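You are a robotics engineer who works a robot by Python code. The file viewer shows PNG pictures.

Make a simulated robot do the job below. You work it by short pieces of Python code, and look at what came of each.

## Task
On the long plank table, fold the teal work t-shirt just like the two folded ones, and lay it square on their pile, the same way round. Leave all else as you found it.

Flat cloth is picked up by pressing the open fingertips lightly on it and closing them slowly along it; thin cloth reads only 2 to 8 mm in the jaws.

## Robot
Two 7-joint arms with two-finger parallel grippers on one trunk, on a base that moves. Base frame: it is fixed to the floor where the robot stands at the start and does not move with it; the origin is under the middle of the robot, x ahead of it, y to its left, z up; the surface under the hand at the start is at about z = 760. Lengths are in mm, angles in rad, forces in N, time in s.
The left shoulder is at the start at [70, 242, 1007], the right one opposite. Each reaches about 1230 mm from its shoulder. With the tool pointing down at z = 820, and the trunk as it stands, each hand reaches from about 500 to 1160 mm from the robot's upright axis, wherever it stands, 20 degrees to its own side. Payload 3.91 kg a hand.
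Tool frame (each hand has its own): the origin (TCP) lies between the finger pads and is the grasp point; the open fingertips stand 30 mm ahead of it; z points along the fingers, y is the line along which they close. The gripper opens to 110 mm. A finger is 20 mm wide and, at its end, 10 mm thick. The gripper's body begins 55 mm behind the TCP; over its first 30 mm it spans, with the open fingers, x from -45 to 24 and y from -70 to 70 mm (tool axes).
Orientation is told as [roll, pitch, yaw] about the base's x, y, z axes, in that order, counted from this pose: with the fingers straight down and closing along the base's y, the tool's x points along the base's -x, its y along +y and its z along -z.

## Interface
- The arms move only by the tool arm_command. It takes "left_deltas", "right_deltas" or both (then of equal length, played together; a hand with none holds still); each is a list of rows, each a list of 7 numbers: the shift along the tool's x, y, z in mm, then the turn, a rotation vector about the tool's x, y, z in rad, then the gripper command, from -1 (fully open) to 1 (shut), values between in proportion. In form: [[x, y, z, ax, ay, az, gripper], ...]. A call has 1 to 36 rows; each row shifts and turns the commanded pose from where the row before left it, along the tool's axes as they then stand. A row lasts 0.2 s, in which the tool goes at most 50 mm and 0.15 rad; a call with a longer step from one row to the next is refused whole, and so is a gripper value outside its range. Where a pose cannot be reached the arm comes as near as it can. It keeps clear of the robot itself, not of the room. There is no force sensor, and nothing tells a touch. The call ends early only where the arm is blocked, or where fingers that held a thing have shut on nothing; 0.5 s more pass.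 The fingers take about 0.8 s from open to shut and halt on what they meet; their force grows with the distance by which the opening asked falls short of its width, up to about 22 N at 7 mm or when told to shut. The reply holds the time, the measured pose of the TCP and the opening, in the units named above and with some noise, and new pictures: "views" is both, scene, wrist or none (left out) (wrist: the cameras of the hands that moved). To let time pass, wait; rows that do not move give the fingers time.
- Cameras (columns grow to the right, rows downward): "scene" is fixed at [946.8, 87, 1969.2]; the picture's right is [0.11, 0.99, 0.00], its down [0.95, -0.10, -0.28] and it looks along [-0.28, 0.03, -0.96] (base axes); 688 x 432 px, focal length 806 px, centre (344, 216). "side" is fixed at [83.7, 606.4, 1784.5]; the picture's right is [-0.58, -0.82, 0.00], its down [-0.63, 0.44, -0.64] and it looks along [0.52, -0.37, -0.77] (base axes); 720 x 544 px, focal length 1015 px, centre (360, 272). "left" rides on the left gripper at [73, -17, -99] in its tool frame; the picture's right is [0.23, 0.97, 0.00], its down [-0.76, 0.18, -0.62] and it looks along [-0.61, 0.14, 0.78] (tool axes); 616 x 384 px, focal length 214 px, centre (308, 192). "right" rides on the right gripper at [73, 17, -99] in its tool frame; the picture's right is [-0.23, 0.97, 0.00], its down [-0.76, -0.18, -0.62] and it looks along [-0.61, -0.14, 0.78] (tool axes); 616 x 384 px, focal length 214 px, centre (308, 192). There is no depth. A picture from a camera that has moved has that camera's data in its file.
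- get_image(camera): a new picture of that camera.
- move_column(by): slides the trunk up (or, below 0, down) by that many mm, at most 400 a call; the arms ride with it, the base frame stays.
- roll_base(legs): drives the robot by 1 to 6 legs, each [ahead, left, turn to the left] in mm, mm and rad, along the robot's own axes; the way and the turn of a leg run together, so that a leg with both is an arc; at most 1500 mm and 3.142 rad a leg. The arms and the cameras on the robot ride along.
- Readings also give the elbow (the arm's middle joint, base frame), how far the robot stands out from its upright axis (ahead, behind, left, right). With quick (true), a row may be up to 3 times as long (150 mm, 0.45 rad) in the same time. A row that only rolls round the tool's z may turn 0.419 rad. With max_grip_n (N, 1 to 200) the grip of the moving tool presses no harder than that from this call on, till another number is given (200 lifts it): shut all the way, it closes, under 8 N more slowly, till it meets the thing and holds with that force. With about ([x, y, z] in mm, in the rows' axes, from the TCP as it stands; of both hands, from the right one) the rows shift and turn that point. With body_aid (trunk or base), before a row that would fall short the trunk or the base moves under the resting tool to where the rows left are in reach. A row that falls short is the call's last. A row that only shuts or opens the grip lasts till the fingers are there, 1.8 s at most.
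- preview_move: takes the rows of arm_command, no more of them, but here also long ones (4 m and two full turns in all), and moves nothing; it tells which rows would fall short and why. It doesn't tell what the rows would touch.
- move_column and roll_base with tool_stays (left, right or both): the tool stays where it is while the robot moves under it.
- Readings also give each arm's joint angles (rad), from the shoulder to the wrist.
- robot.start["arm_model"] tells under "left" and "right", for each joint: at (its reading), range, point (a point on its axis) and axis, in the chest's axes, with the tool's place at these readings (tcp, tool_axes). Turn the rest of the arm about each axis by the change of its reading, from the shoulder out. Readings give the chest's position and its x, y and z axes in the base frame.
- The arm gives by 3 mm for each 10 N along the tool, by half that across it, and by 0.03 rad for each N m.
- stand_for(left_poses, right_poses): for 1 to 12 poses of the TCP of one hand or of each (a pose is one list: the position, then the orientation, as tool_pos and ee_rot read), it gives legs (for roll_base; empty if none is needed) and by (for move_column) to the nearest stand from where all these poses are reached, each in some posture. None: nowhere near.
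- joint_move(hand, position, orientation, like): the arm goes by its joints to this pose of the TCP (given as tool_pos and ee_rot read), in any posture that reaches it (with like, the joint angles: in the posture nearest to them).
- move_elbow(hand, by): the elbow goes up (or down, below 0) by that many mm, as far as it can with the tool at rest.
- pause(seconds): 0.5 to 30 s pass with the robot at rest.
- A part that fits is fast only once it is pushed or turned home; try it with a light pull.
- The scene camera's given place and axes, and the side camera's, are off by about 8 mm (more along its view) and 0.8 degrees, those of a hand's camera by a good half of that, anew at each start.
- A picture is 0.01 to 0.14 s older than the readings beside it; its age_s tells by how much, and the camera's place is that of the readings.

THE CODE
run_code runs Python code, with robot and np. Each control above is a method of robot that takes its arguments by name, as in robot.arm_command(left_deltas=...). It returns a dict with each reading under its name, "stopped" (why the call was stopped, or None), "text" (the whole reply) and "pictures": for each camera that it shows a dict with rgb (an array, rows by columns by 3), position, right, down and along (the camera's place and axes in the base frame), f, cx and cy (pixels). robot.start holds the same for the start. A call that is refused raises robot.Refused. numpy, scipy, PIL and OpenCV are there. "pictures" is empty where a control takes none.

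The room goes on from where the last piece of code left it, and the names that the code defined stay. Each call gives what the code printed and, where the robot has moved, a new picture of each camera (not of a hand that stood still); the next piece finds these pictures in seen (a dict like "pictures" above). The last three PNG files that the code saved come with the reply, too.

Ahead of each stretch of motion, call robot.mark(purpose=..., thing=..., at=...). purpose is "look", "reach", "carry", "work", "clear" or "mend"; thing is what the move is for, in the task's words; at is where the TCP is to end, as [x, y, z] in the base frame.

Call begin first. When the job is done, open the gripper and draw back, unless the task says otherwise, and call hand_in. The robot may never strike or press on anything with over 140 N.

Request:
begin()

```text
The code runs in /workdir/runs/start0.
t: 0.0
left_tool_pos: [635.1, 506.4, 918.4]
left_ee_rot: [-0.002, 0.003, 0.0]
left_finger_gap: 110.1
left_joint angles: [1.766, 1.377, -1.574, 2.002, 1.681, -1.721, 0.634]
left_elbow: [208.0, 766.0, 1034.0]
right_tool_pos: [669.9, -153.9, 989.4]
right_ee_rot: [-0.002, 0.002, 0.0]
right_finger_gap: 110.1
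right_joint angles: [1.824, 0.806, -1.524, 2.005, -1.319, 1.702, -1.922]
right_elbow: [458.0, -607.0, 1110.1]
trunk travel left (down, up): [-452.0, 488.0]
robot x, y, heading: [1.8, -1.8, -0.002]
stands out: [730.0, 270.0, 850.0, 680.0]
chest position: [8.1, 2.0, 1006.7]
chest axes: [[1.0, -0.0001, -0.008], [0.0001, 1.0, -0.002], [0.008, 0.002, 1.0]]
at 0 s; pictures: scene, right, left, side
```

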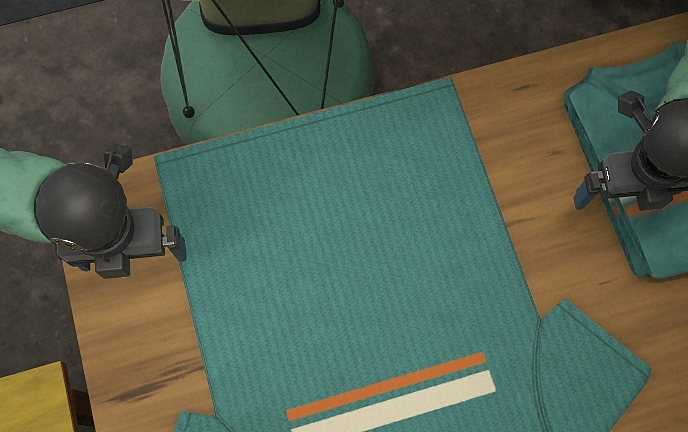

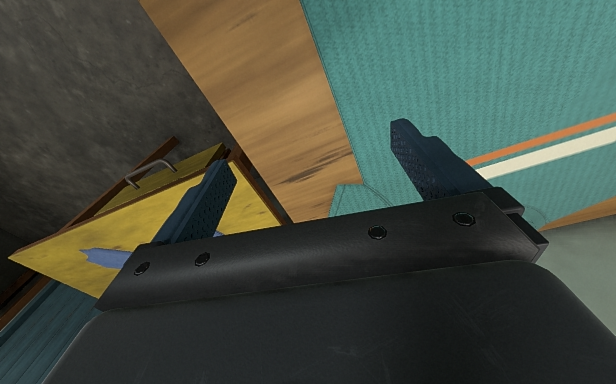

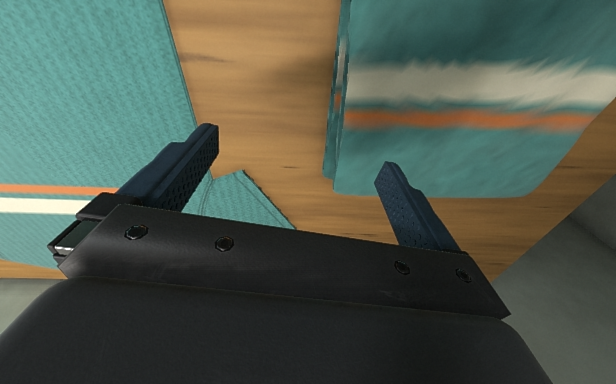

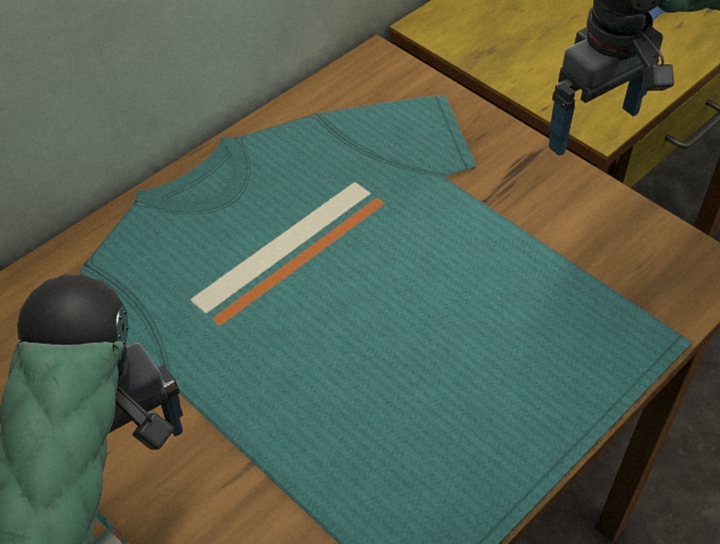

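```python
import numpy as np, cv2, os
from PIL import Image
print(os.getcwd())
S=robot.start
print(S.keys())
for k,v in S['pictures'].items():
    print(k,{kk:(vv if kk!='rgb' else vv.shape) for kk,vv in v.items()})
print(S['arm_model'])
def save(img,name,scale=2,box=None):
    a=img
    if box is not None: a=a[box[1]:box[3],box[0]:box[2]]
    a=cv2.resize(a,None,fx=scale,fy=scale,interpolation=cv2.INTER_CUBIC)
    Image.fromarray(a).save(name)
P0=S['pictures']
save(P0['scene']['rgb'],'s0.png',2)
save(P0['left']['rgb'],'l0.png',2)
save(P0['side']['rgb'],'d0.png',2)
```

```text
/workdir/runs/start0
dict_keys(['stopped', 'text', 't', 'left_tool_pos', 'left_ee_rot', 'left_finger_gap', 'left_joint angles', 'left_elbow', 'right_tool_pos', 'right_ee_rot', 'right_finger_gap', 'right_joint angles', 'right_elbow', 'trunk travel left (down, up)', 'robot x, y, heading', 'stands out', 'chest position', 'chest axes', 'pictures', 'arm_model'])
scene {'position': array([ 946.8,   87. , 1969.2]), 'right': array([0.1074, 0.9942, 0.    ]), 'down': array([ 0.9537, -0.103 , -0.2827]), 'along': array([-0.2811,  0.0304, -0.9592]), 'f': 806.1, 'cx': 344.0, 'cy': 216.0, 'age_s': 0.113, 'rgb': (432, 688, 3)}
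right {'position': array([ 597.4, -136.7, 1087.1]), 'right': array([ 2.271e-01,  9.738e-01, -7.000e-04]), 'down': array([ 0.7619, -0.1773,  0.6229]), 'along': array([ 0.6065, -0.1421, -0.7823]), 'f': 214.5, 'cx': 308.0, 'cy': 192.0, 'age_s': 0.047, 'rgb': (384, 616, 3)}
left {'position': array([ 562. ,  489.4, 1017.2]), 'right': array([-2.278e-01,  9.737e-01,  5.000e-04]), 'down': array([0.7631, 0.1782, 0.6212]), 'along': array([ 0.6047,  0.1419, -0.7837]), 'f': 214.5, 'cx': 308.0, 'cy': 192.0, 'age_s': 0.05, 'rgb': (384, 616, 3)}
side {'position': array([  83.7,  606.4, 1784.5]), 'right': array([-0.5755, -0.8178,  0.    ]), 'down': array([-0.6285,  0.4423, -0.6398]), 'along': array([ 0.5232, -0.3682, -0.7685]), 'f': 1015.1, 'cx': 360.0, 'cy': 272.0, 'age_s': 0.085, 'rgb': (544, 720, 3)}
{'left': {'at': [1.76575, 1.37776, -1.57516, 2.00172, 1.68005, -1.72124, 0.63286], 'range': [[-1.15192, 2.96706], [-0.40143, 2.56563], [-2.56563, 2.56563], [0.03491, 2.51327], [-2.86234, 2.86234], [-2.00713, 2.00713], [-3.00197, 3.00197]], 'point': [[61.9, 153.9, 1.5], [61.9, 240.5, 1.7], [92.4, 399.7, 8.3], [199.3, 764.1, 30.8], [347.6, 700.8, 60.5], [617.7, 502.4, 114.4], [618.4, 502.5, 59.4]], 'axis': [[0.0, -1.0, -0.002], [-0.2016, -0.0019, 0.9795], [-0.1879, -0.9813, -0.0406], [0.1975, 0.0028, -0.9803], [-0.7956, 0.5846, -0.1586], [-0.5908, -0.8068, -0.0101], [-0.0131, -0.0029, 0.9999]], 'slides': [False, False, False, False, False, False, False], 'tcp': [620.2, 502.9, -75.6], 'tool_axes': [[-0.9999, -0.0007, -0.0131], [-0.0007, 1.0, 0.0029], [0.0131, 0.0029, -0.9999]]}, 'right': {'at': [1.82387, 0.80652, -1.52297, 2.00608, -1.31964, 1.70082, -1.92126], 'range': [[-1.15192, 2.96706], [-0.40143, 2.56563], [-2.56563, 2.56563], [0.03491, 2.51327], [-2.86234, 2.86234], [-2.00713, 2.00713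], [-3.00197, 3.00197]], 'point': [[61.9, -157.8, 0.9], [61.9, -244.5, 0.8], [170.4, -361.6, 29.5], [448.9, -609.4, 105.2], [536.2, -474.2, 136.8], [651.1, -158.1, 183.3], [651.9, -158.0, 128.3]], 'axis': [[0.0, -1.0, -0.002], [0.2581, 0.0019, -0.9661], [0.6686, -0.7222, 0.1772], [-0.2911, -0.0349, 0.9561], [0.3385, 0.9309, 0.137], [-0.9391, 0.3434, -0.0134], [0.0152, 0.0024, -0.9999]], 'slides': [False, False, False, False, False, False, False], 'tcp': [654.0, -157.7, -6.7], 'tool_axes': [[-0.9999, 0.0, -0.0152], [0.0, 1.0, 0.0024], [0.0152, 0.0024, -0.9999]]}}
at 0 s; pictures: s0.png, l0.png, d0.png
```

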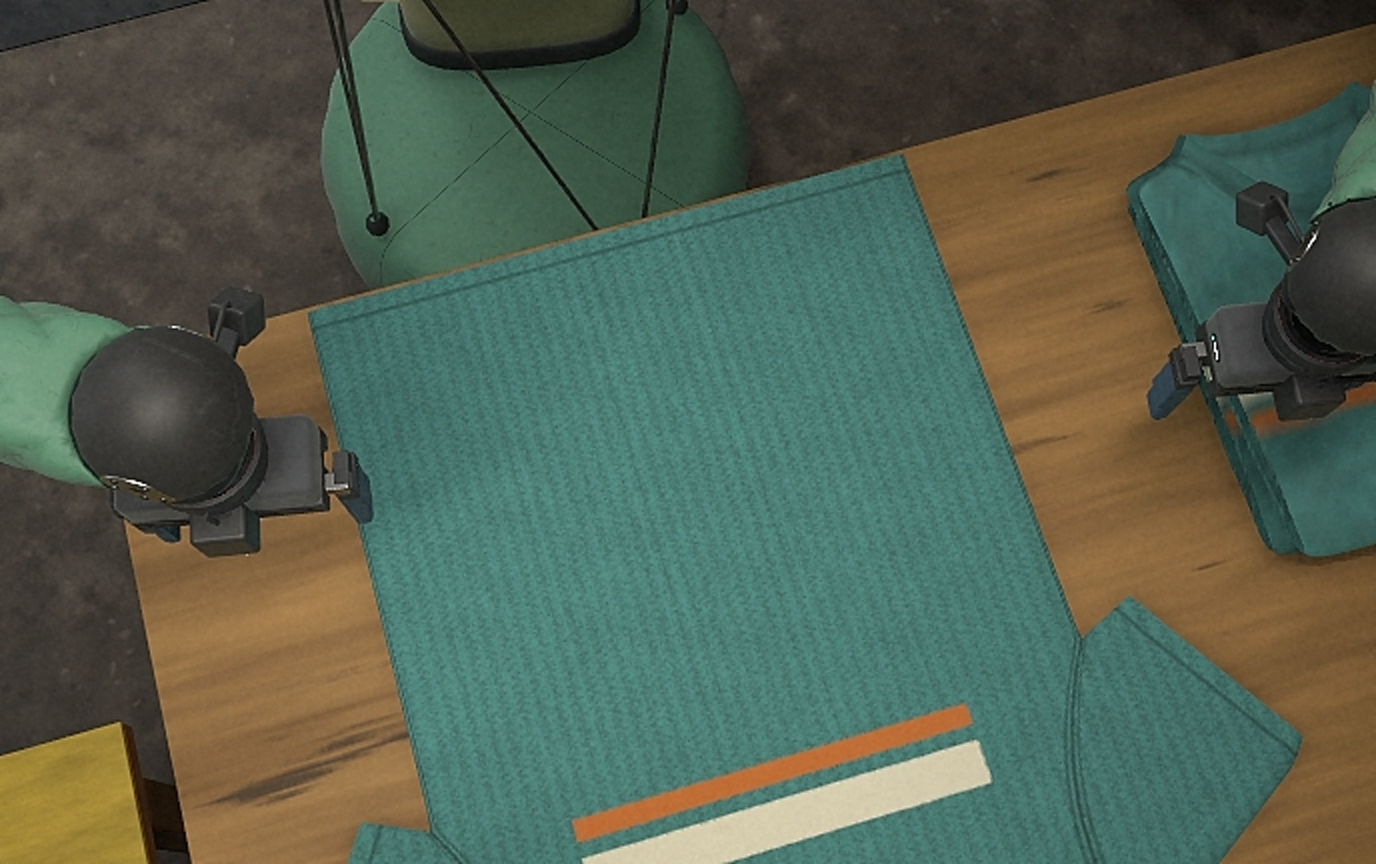

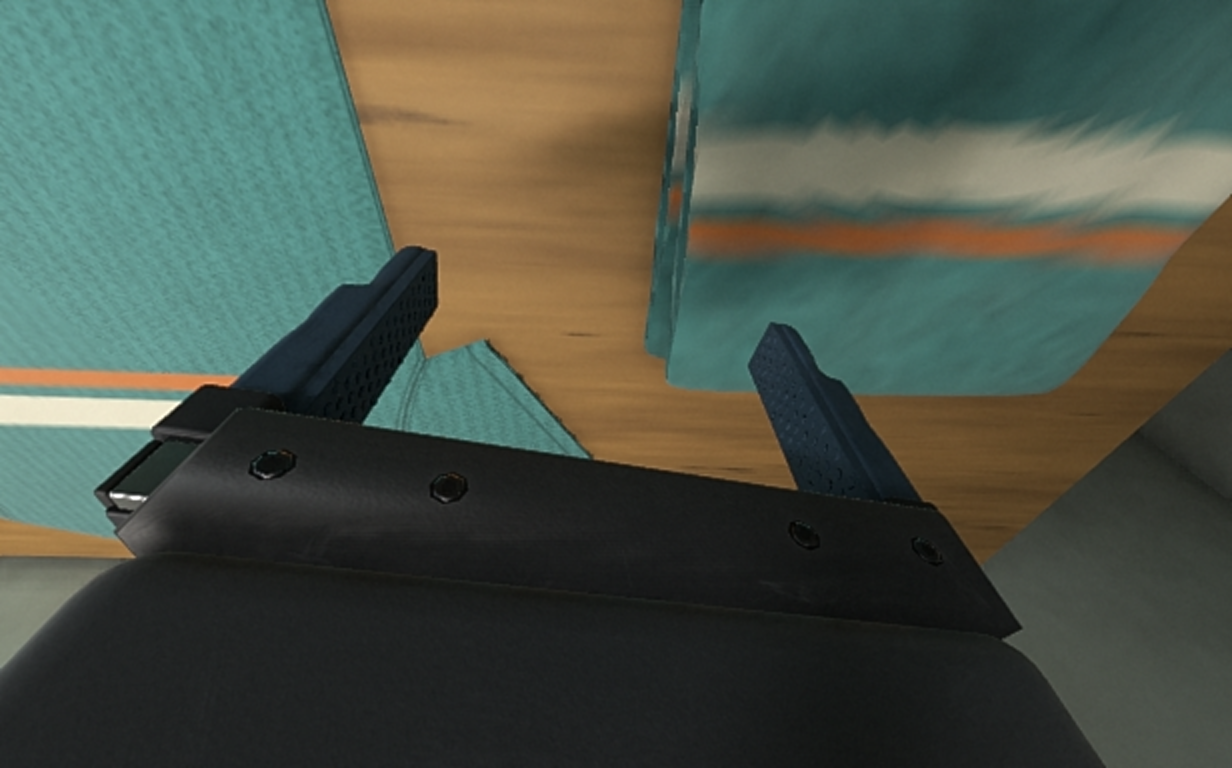

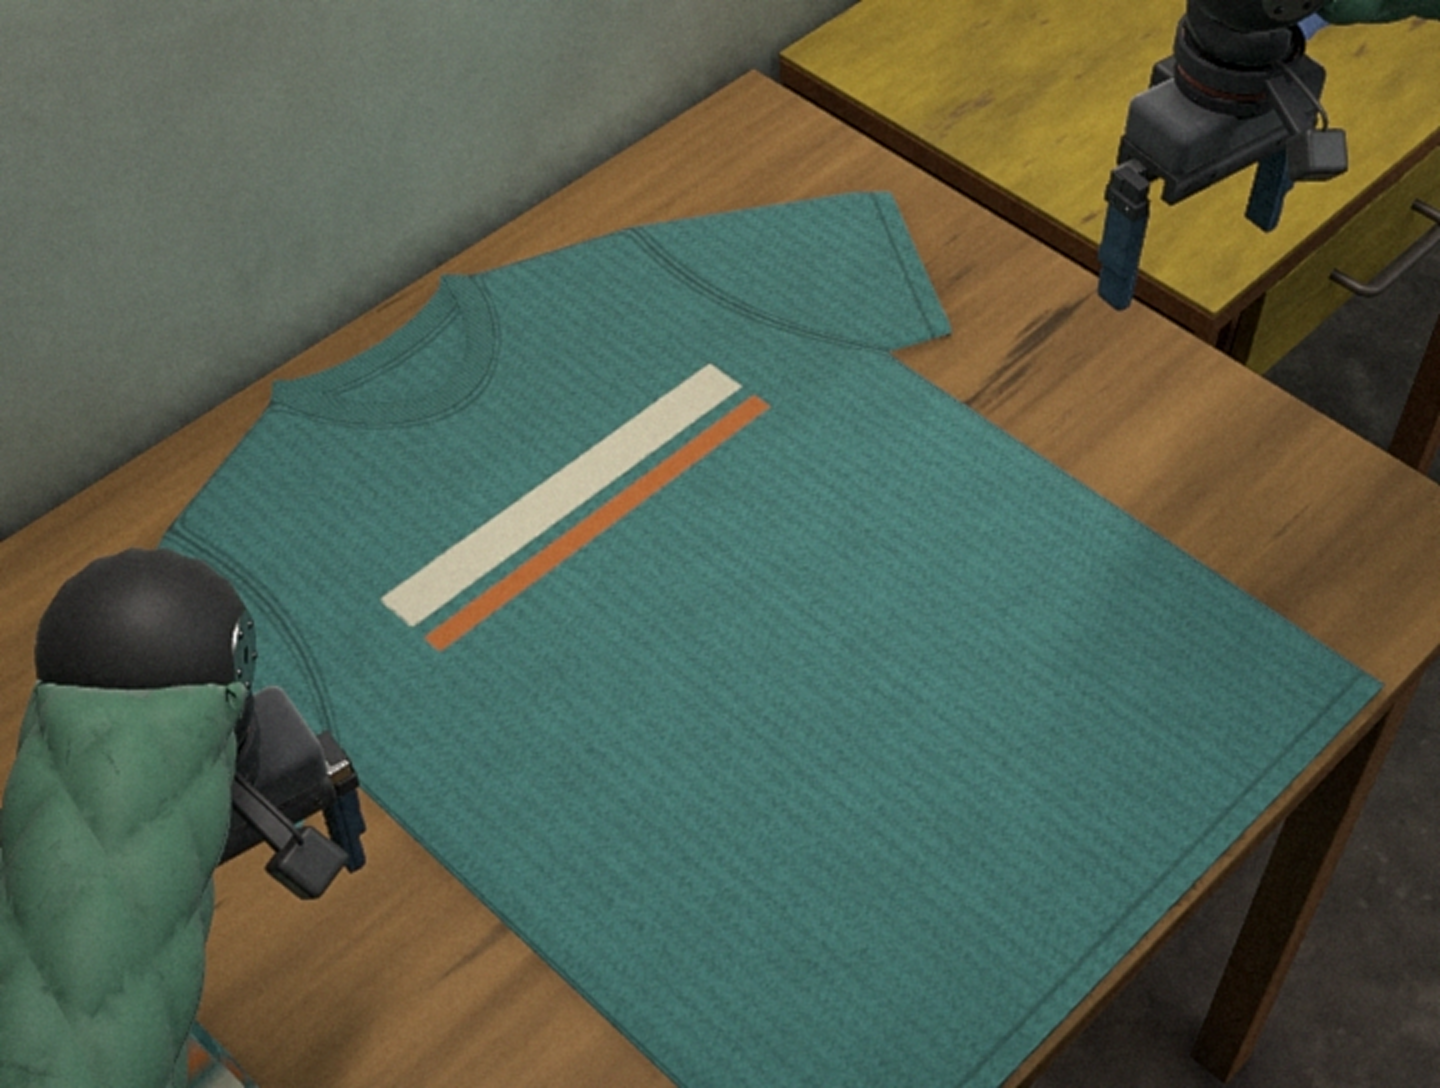

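```python
def ray(p,u,v):
    d=np.array(p['along'])+np.array(p['right'])*(u-p['cx'])/p['f']+np.array(p['down'])*(v-p['cy'])/p['f']
    return np.array(p['position'],float),d/np.linalg.norm(d)
def px2w(p,u,v,z=760):
    o,d=ray(p,u,v); return o+d*(z-o[2])/d[2]
def w2px(p,X):
    X=np.asarray(X,float)-p['position']
    zc=X@p['along']
    return np.stack([p['cx']+p['f']*(X@p['right'])/zc,p['cy']+p['f']*(X@p['down'])/zc],-1),zc
def tri(obs):
    A=np.zeros((3,3));b=np.zeros(3)
    for p,u,v in obs:
        o,d=ray(p,u,v);M=np.eye(3)-np.outer(d,d);A+=M;b+=M@o
    X=np.linalg.solve(A,b)
    return X,[np.round(w2px(p,X)[0]-[u,v],1) for p,u,v in obs]
def top(p,z=760,xr=(250,1350),yr=(-500,900),s=1.0,grid=100):
    # picture: up=+x, left=+y
    xs=np.arange(xr[1],xr[0],-1/s);ys=np.arange(yr[1],yr[0],-1/s)
    X,Y=np.meshgrid(xs,ys,indexing='ij')
    W=np.stack([X,Y,np.full_like(X,z)],-1)
    uv,zc=w2px(p,W)
    uv[zc<1]=-10
    im=cv2.remap(p['rgb'],uv[...,0].astype(np.float32),uv[...,1].astype(np.float32),cv2.INTER_CUBIC)
    im=np.ascontiguousarray(im)
    if grid:
        for x in range(int(np.ceil(xr[0]/grid))*grid,xr[1],grid):
            r=int((xr[1]-x)*s); im[r,::4]=(255,255,255); cv2.putText(im,str(x),(2,r-2),0,0.4,(255,255,0),1)
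        for y in range(int(np.ceil(yr[0]/grid))*grid,yr[1],grid):
            c=int((yr[1]-y)*s); 
            if c<im.shape[1]: im[::4,c]=(255,255,255); cv2.putText(im,str(y),(c+2,12),0,0.4,(255,255,0),1)
    return im
Image.fromarray(top(P0['scene'])).save('a.png')
Image.fromarray(top(P0['side'])).save('b.png')
Image.fromarray(top(P0['left'],z=790)).save('c.png')
sc,sd=P0['scene'],P0['side']
for nm,a,b in [('hemR',(154.5,156),(691,342.5)),('orangeR',(286.5,410),(384.5,203.5)),('orangeL',(484,352.5),(219,326)),('pitR',(215,416),(445,176)),('slvR',(180,412.5),(475,167))]:
    print(nm,tri([(sc,*a),(sd,*b)]))
```

```text
hemR (array([ 455.91936505, -166.80225958,  746.18111719]), [array([0.8, 0.5]), array([ 1.3, -0.3])])
orangeR (array([875.55723282,   8.16817912, 744.16198691]), [array([-0.6, -0.4]), array([-0.8,  0.1])])
orangeL (array([822.7022213 , 309.84220391, 745.91824715]), [array([-1.9, -0.8]), array([-2.4,  0. ])])
pitR (array([872.50245737, -98.22374569, 740.24283604]), [array([-0.7, -0.4]), array([-0.8,  0.1])])
slvR (array([ 862.61934416, -148.52666699,  738.36201335]), [array([0.2, 0.1]), array([ 0.3, -0. ])])
at 0 s; pictures: a.png, b.png, c.png
```

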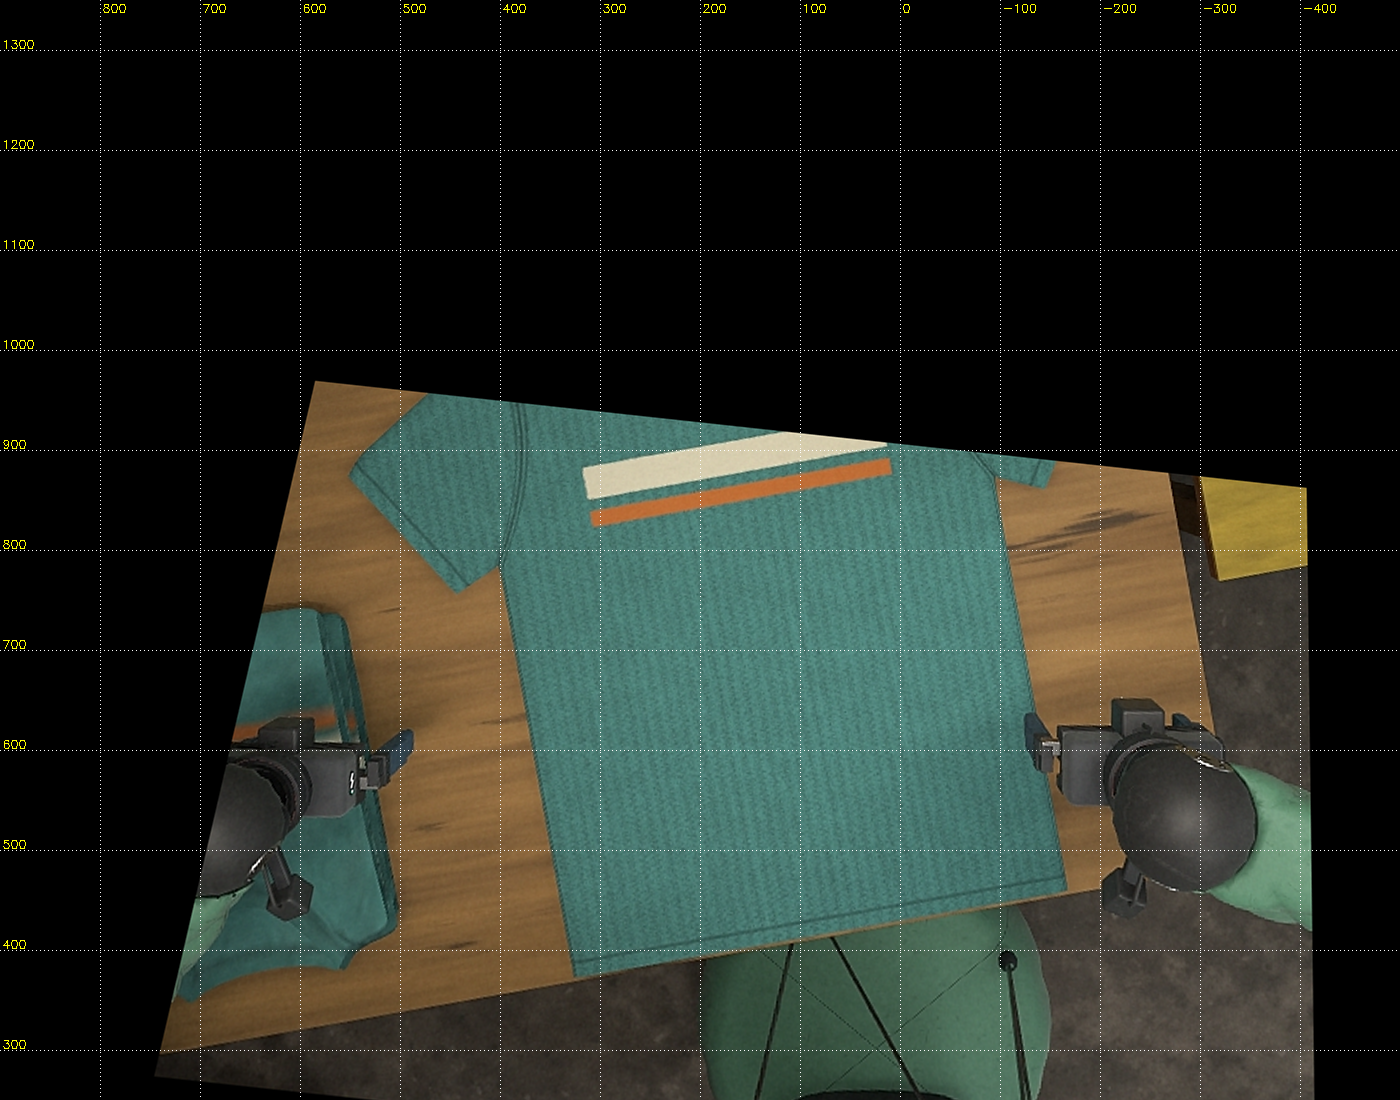

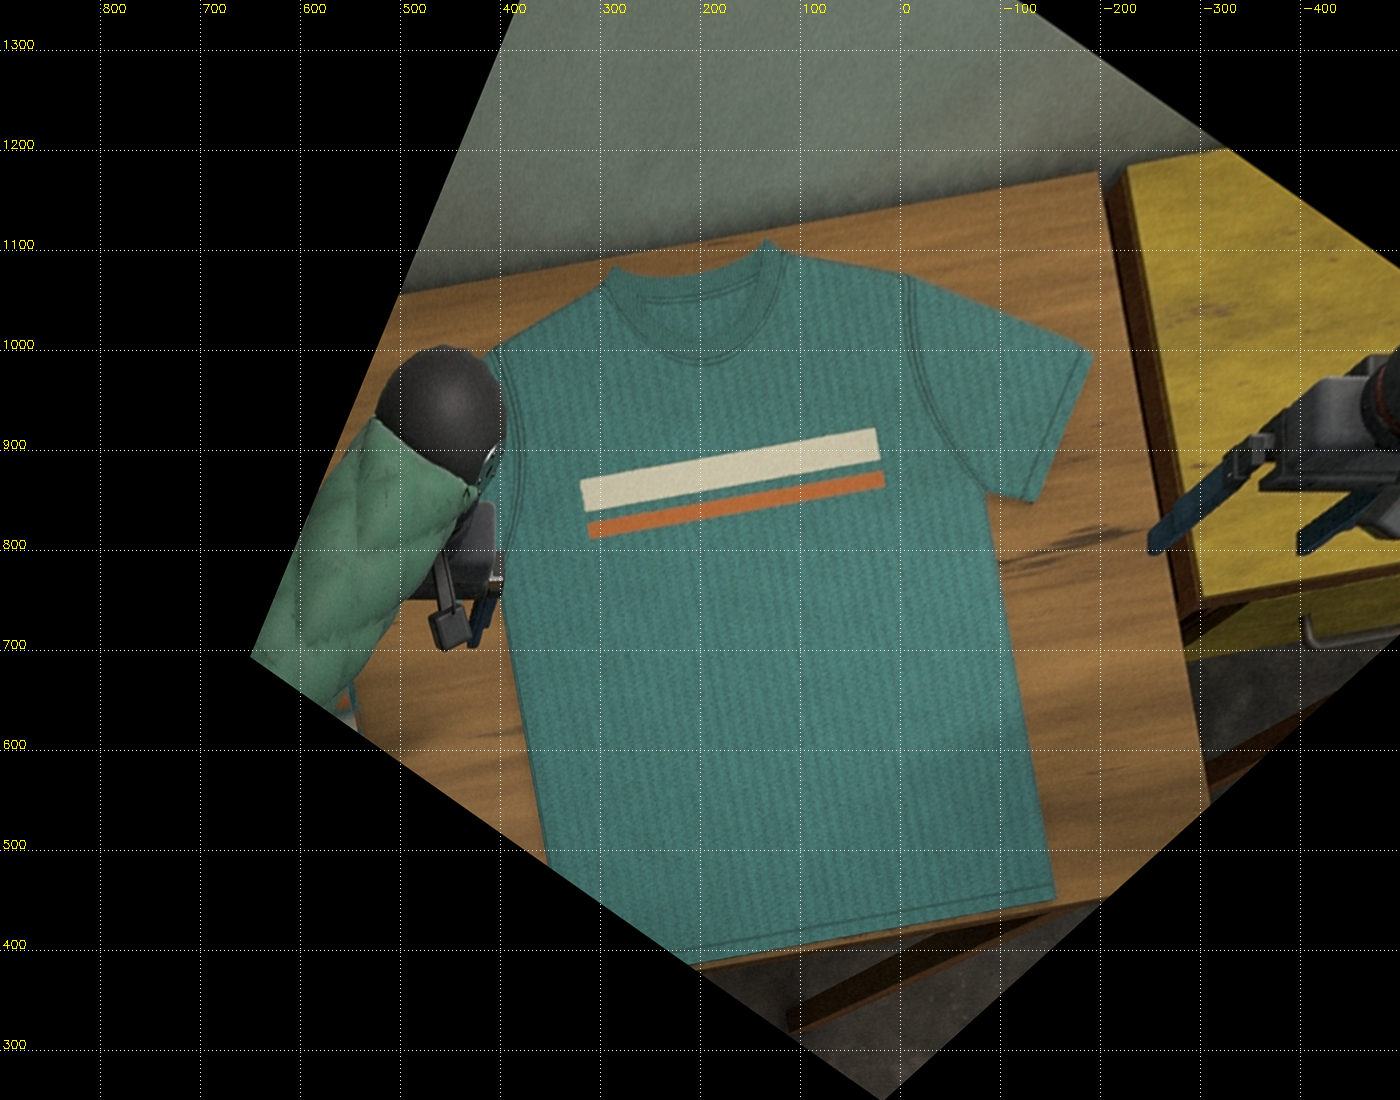

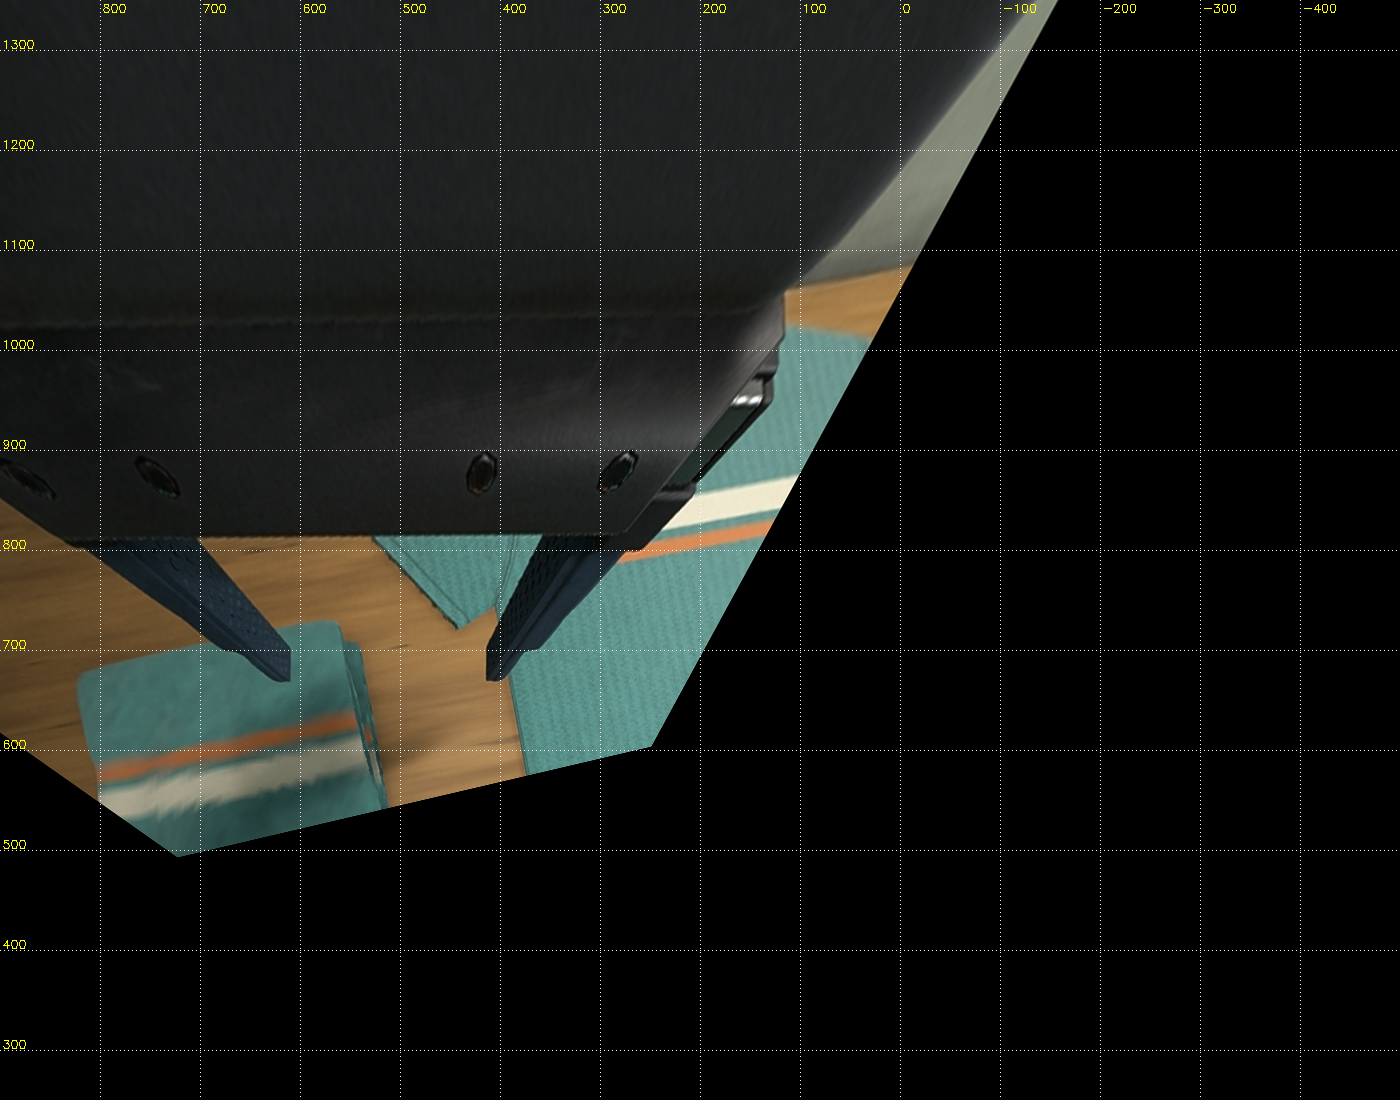

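```python
def grab(cam,n=6):
    ps=[]
    for i in range(n):
        r=robot.get_image(camera=cam)
        p=r['pictures'][cam] if 'pictures' in r else r
        ps.append(p)
    q=dict(ps[-1]); q['rgb']=np.clip(np.mean([p['rgb'].astype(float) for p in ps],0),0,255).astype(np.uint8)
    return q
sc=grab('scene');sd=grab('side');lf=grab('left');rt=grab('right')
def enh(a,g=1.5):
    return np.clip(a.astype(float)*g,0,255).astype(np.uint8)
save(enh(sc['rgb']),'a.png',5,(540,20,688,300))
save(enh(lf['rgb'],1.3),'b.png',4,(200,0,616,250))
save(enh(sd['rgb']),'c.png',4,(60,80,360,300))
```

```text
at 0 s; pictures: a.png, b.png, c.png
```

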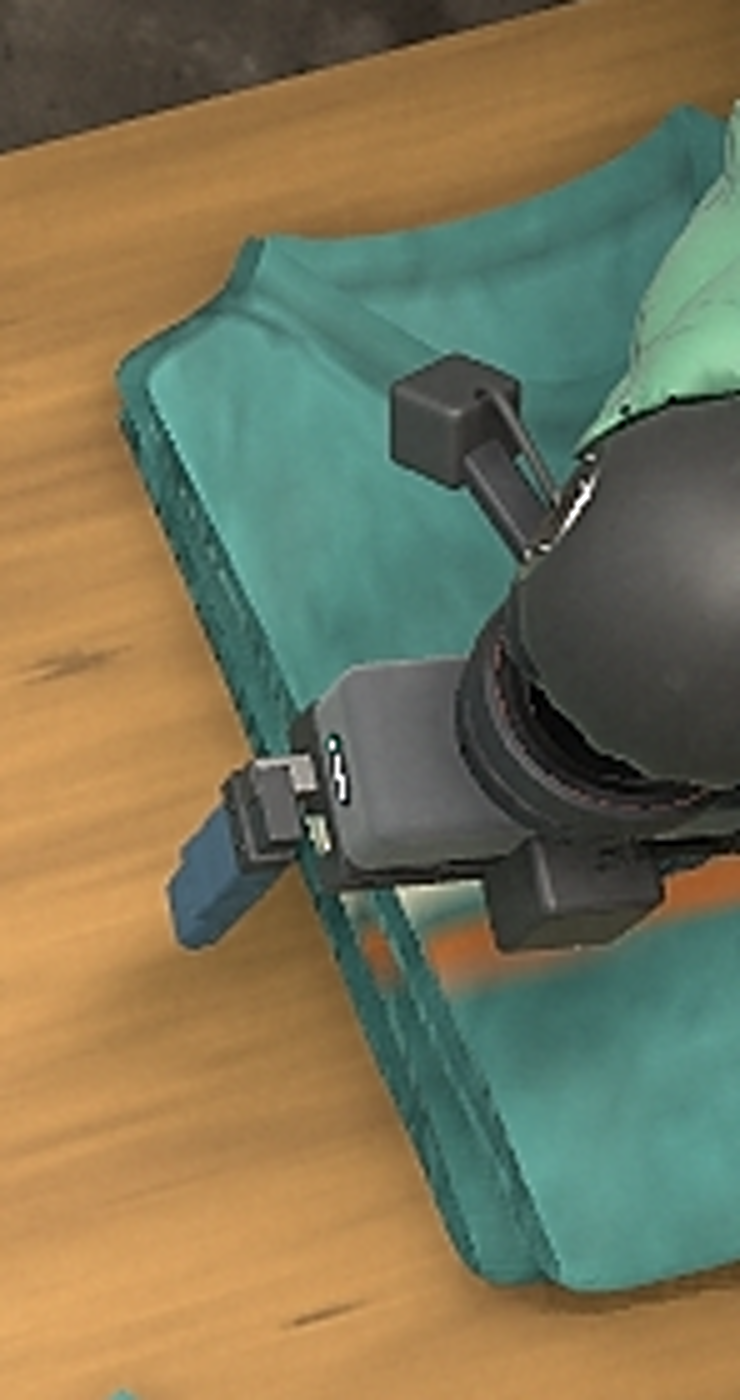

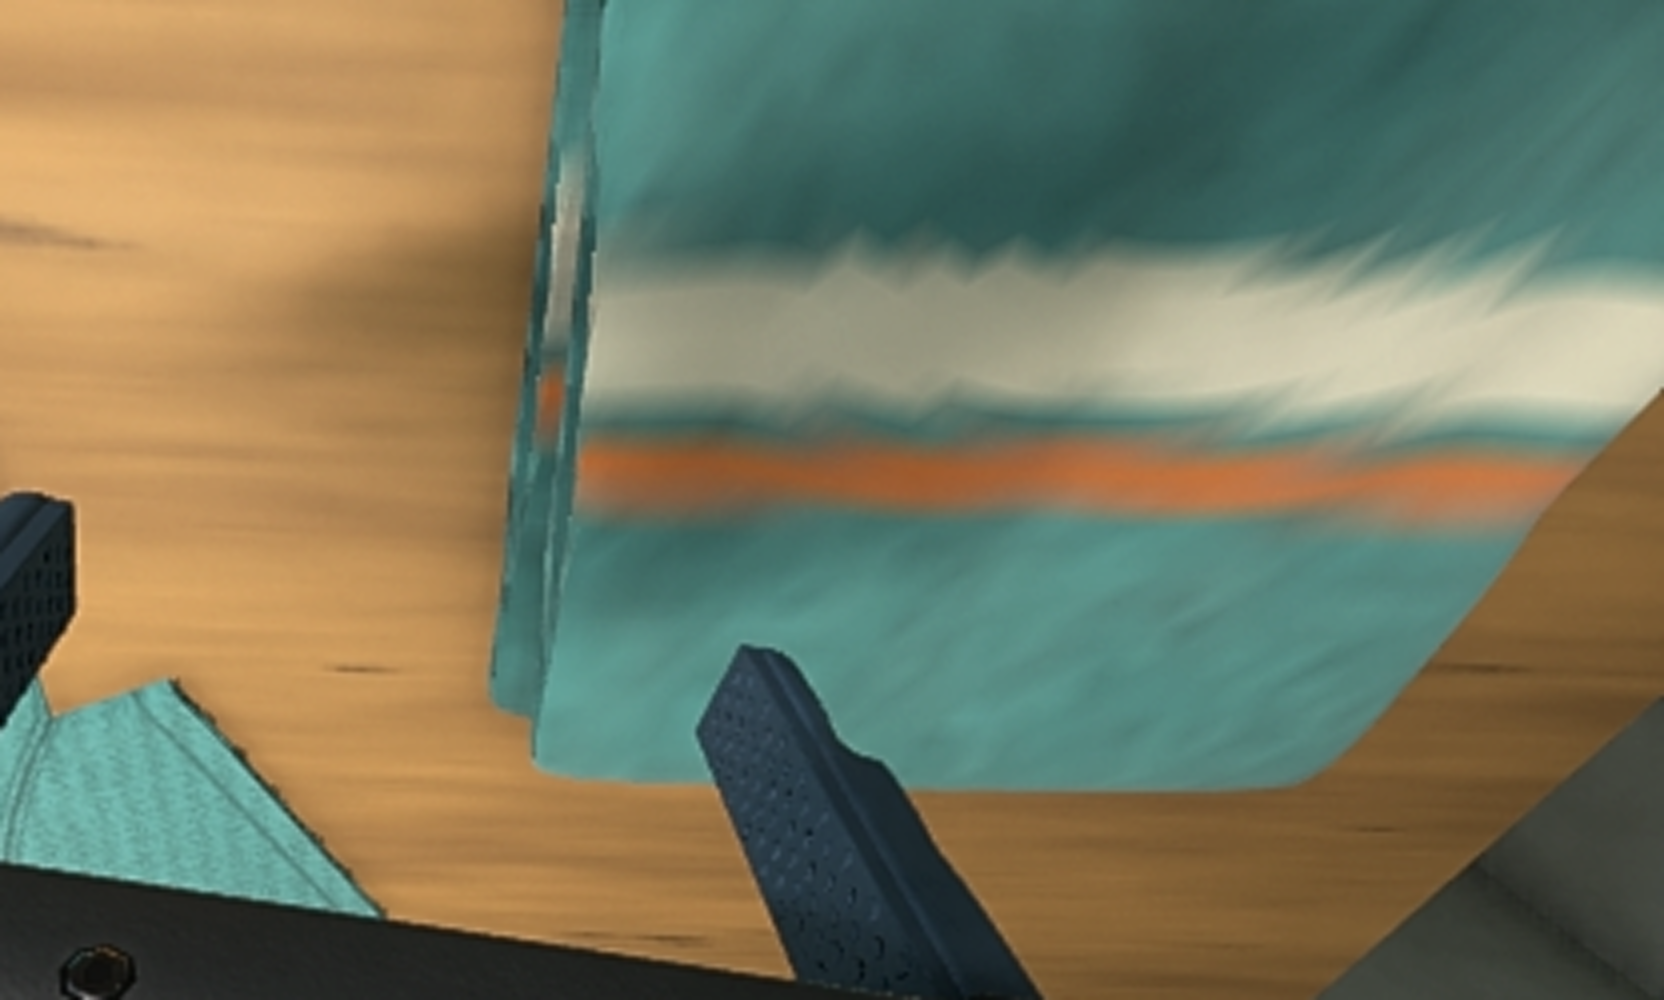

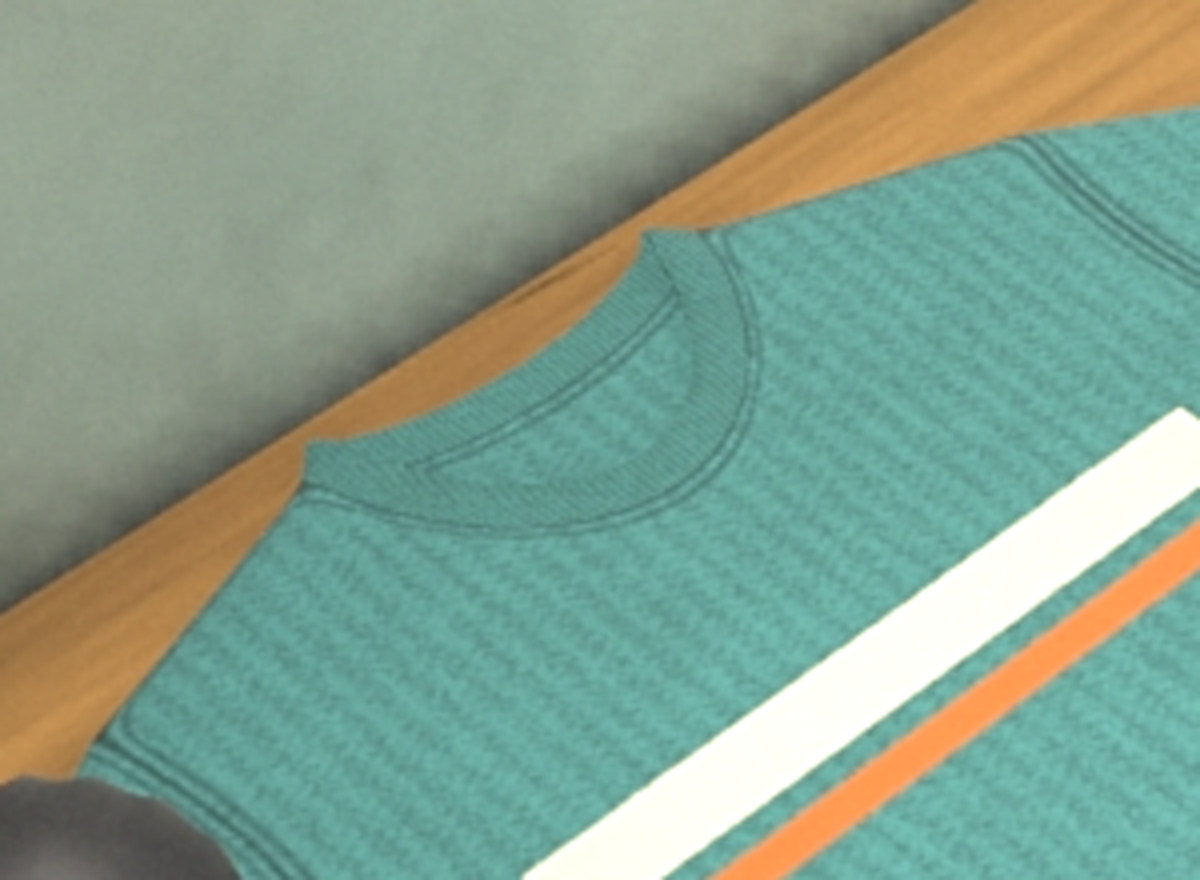

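```python
def crops(items,name,r=14,s=8,cols=6):
    tiles=[]
    for lab,p,u,v in items:
        M=np.array([[1/s,0,u-r],[0,1/s,v-r]],float)
        # continuous coords: pixel centre = index+0.5
        M[:,2]-=0.5
        t=cv2.warpAffine(enh(p['rgb'],1.3),M,(2*r*s,2*r*s),flags=cv2.INTER_CUBIC|cv2.WARP_INVERSE_MAP)
        c=r*s
        for k in range(-r,r+1,2):
            cv2.line(t,(c+k*s,0),(c+k*s,4 if k%10 else 10),(255,255,0),1);cv2.line(t,(0,c+k*s),(4 if k%10 else 10,c+k*s),(255,255,0),1)
        cv2.circle(t,(c,c),2,(255,0,0),-1)
        cv2.putText(t,lab,(14,24),0,0.5,(255,255,255),1)
        tiles.append(t)
    while len(tiles)%cols: tiles.append(np.zeros_like(tiles[0]))
    im=np.vstack([np.hstack(tiles[i:i+cols]) for i in range(0,len(tiles),cols)])
    Image.fromarray(im).save(name)
C={'sc':sc,'sd':sd,'lf':lf,'rt':rt}
obs={
'sc':{'hemR':(154.5,156),'hemL':(451.5,77.5),'pitL':(540,319),'cufLl':(564,298.5),'cufLu':(651,370),'oRn':(286.5,410),'oRf':(289,421),'oLn':(484,352.5),'oLf':(486,361.5),'wLn':(489.5,370),'wLf':(496,390.5),'pitR':(215,416),'cufRl':(180,412.5)},
'sd':{'hemR':(691,342.5),'oRn':(384.5,203.5),'oRf':(378,197.5),'oLn':(219,326),'oLf':(213,319.5),'wLn':(206,313.5),'wLf':(191,299.5),'pitR':(445,176),'cufRl':(475,167),'cufRu':(445,96),'colR':(221.5,137.5),'colL':(136.5,190.5),'tabFR':(377,35)},
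'lf':{'pitL':(213,179),'cufLl':(243,170)},
'rt':{'pitR':(362,183),'cufRl':(336,185)}}
crops([(c+' '+k,C[c],*uv) for c in obs for k,uv in obs[c].items()],'a.png')
save(enh(rt['rgb'],1.3),'b.png',2.5)
```

```text
at 0 s; pictures: a.png, b.png
```

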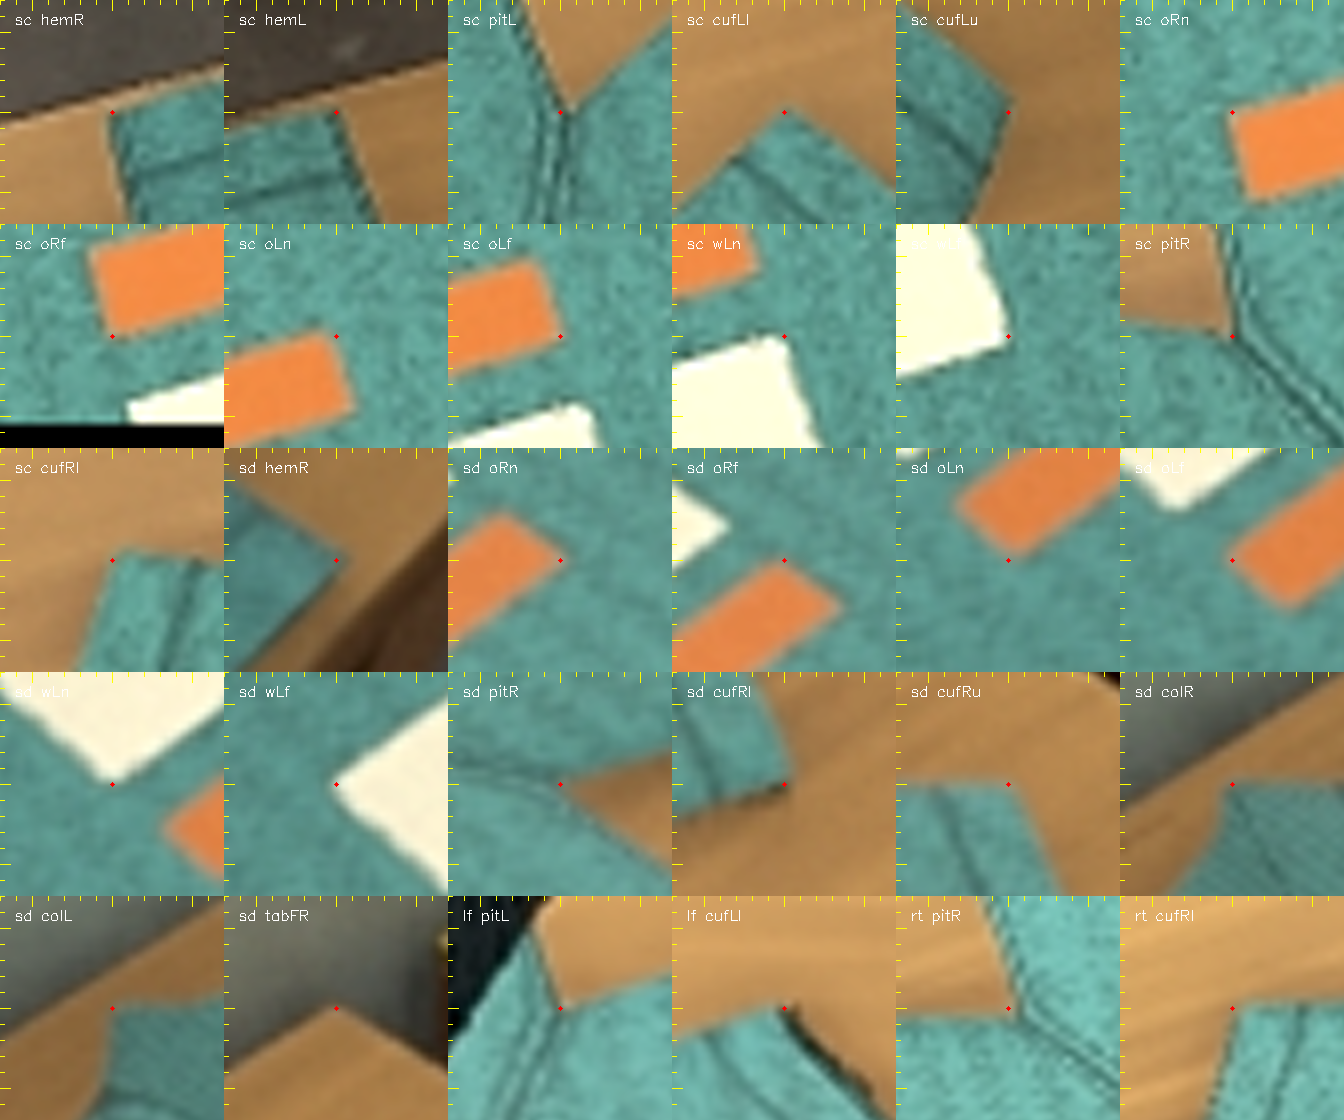

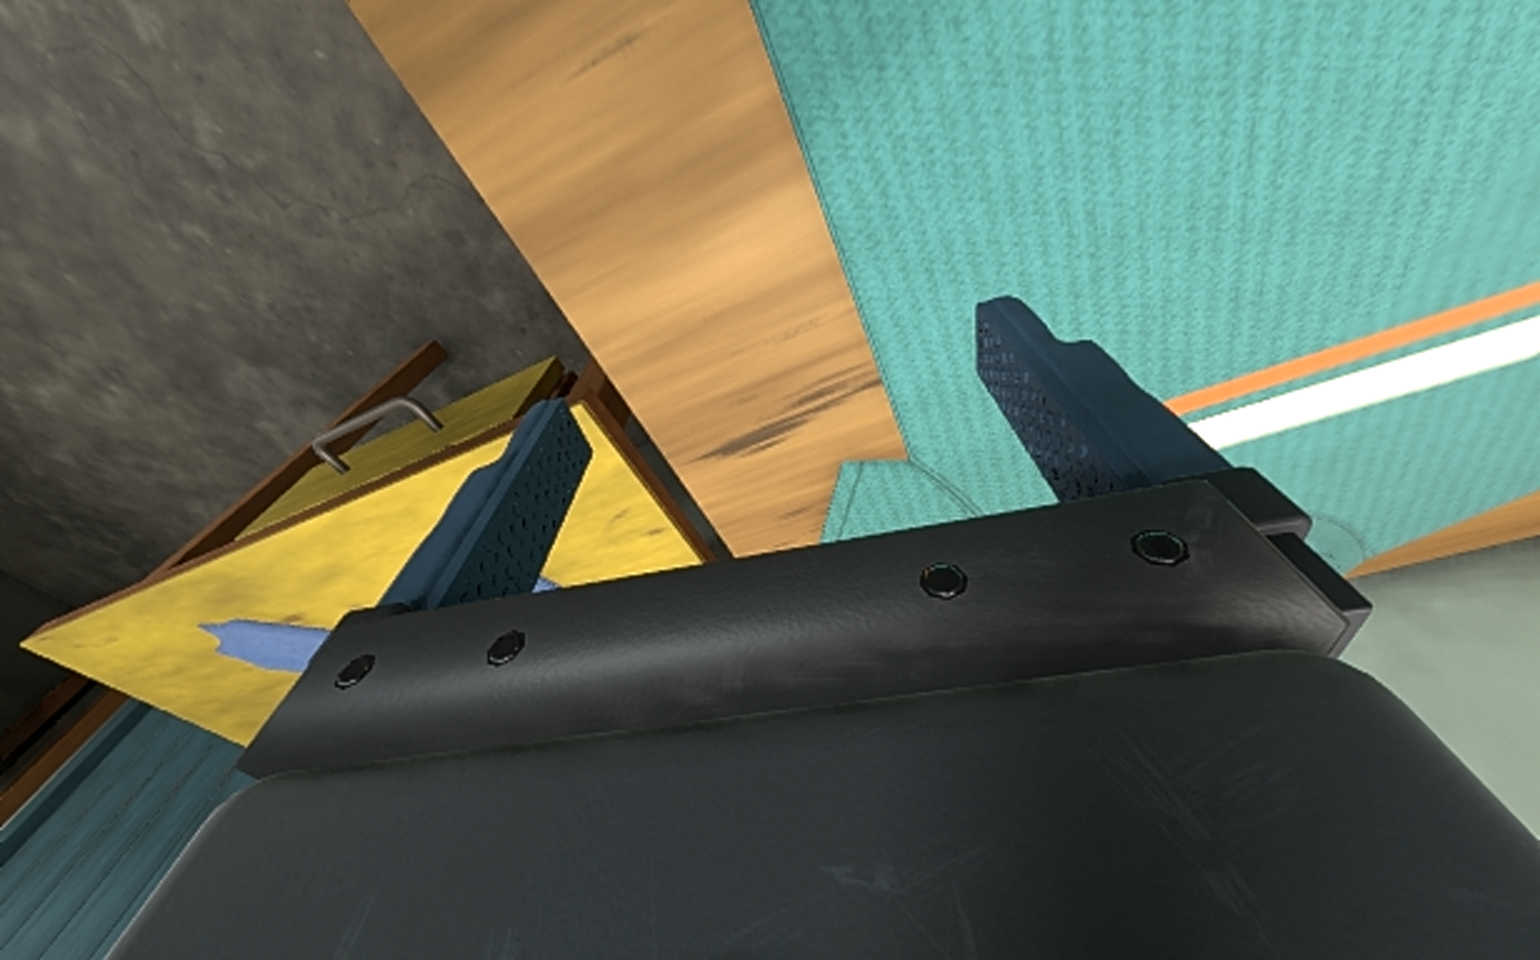

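```python
from scipy.spatial.transform import Rotation as Rot
R0=np.diag([-1.,1,-1])
def Rof(rpy): return Rot.from_euler('xyz',rpy).as_matrix()@R0
def rpyof(R): return Rot.from_matrix(R@R0.T).as_euler('xyz')
def pose(r,h): return np.array(r[h+'_tool_pos'],float),Rof(r[h+'_ee_rot'])
def fing(r,h):
    p,R=pose(r,h);g=r[h+'_finger_gap']/2
    out={}
    for s in(-1,1):
        out[s]=np.array([p+R@np.array([x,s*y,30]) for x,y in[(10,g),(-10,g),(-10,g+10),(10,g+10)]])
    return out
def fcrop(p,pts,r=20,s=8):
    uv=w2px(p,pts)[0];u,v=np.round(uv.mean(0))
    M=np.array([[1/s,0,u-r-.5],[0,1/s,v-r-.5]],float)
    t=cv2.warpAffine(enh(p['rgb'],1.8),M,(2*r*s,2*r*s),flags=cv2.INTER_CUBIC|cv2.WARP_INVERSE_MAP)
    q=((uv-[u-r,v-r])*s).astype(np.int32)
    cv2.polylines(t,[q],True,(255,0,0),1)
    cv2.putText(t,str((u,v)),(5,15),0,0.5,(255,255,255),1)
    return t
T=[]
for c,h,s in[('sc','right',1),('sc','left',-1),('sd','right',1),('sd','right',-1),('sd','left',-1),('lf','left',1),('lf','left',-1),('rt','right',1),('rt','right',-1),('sc','right',-1)]:
    T.append(fcrop(C[c],fing(S,h)[s]))
Image.fromarray(np.vstack([np.hstack(T[:5]),np.hstack(T[5:])])).save('a.png')
```

```text
at 0 s; pictures: a.png
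```

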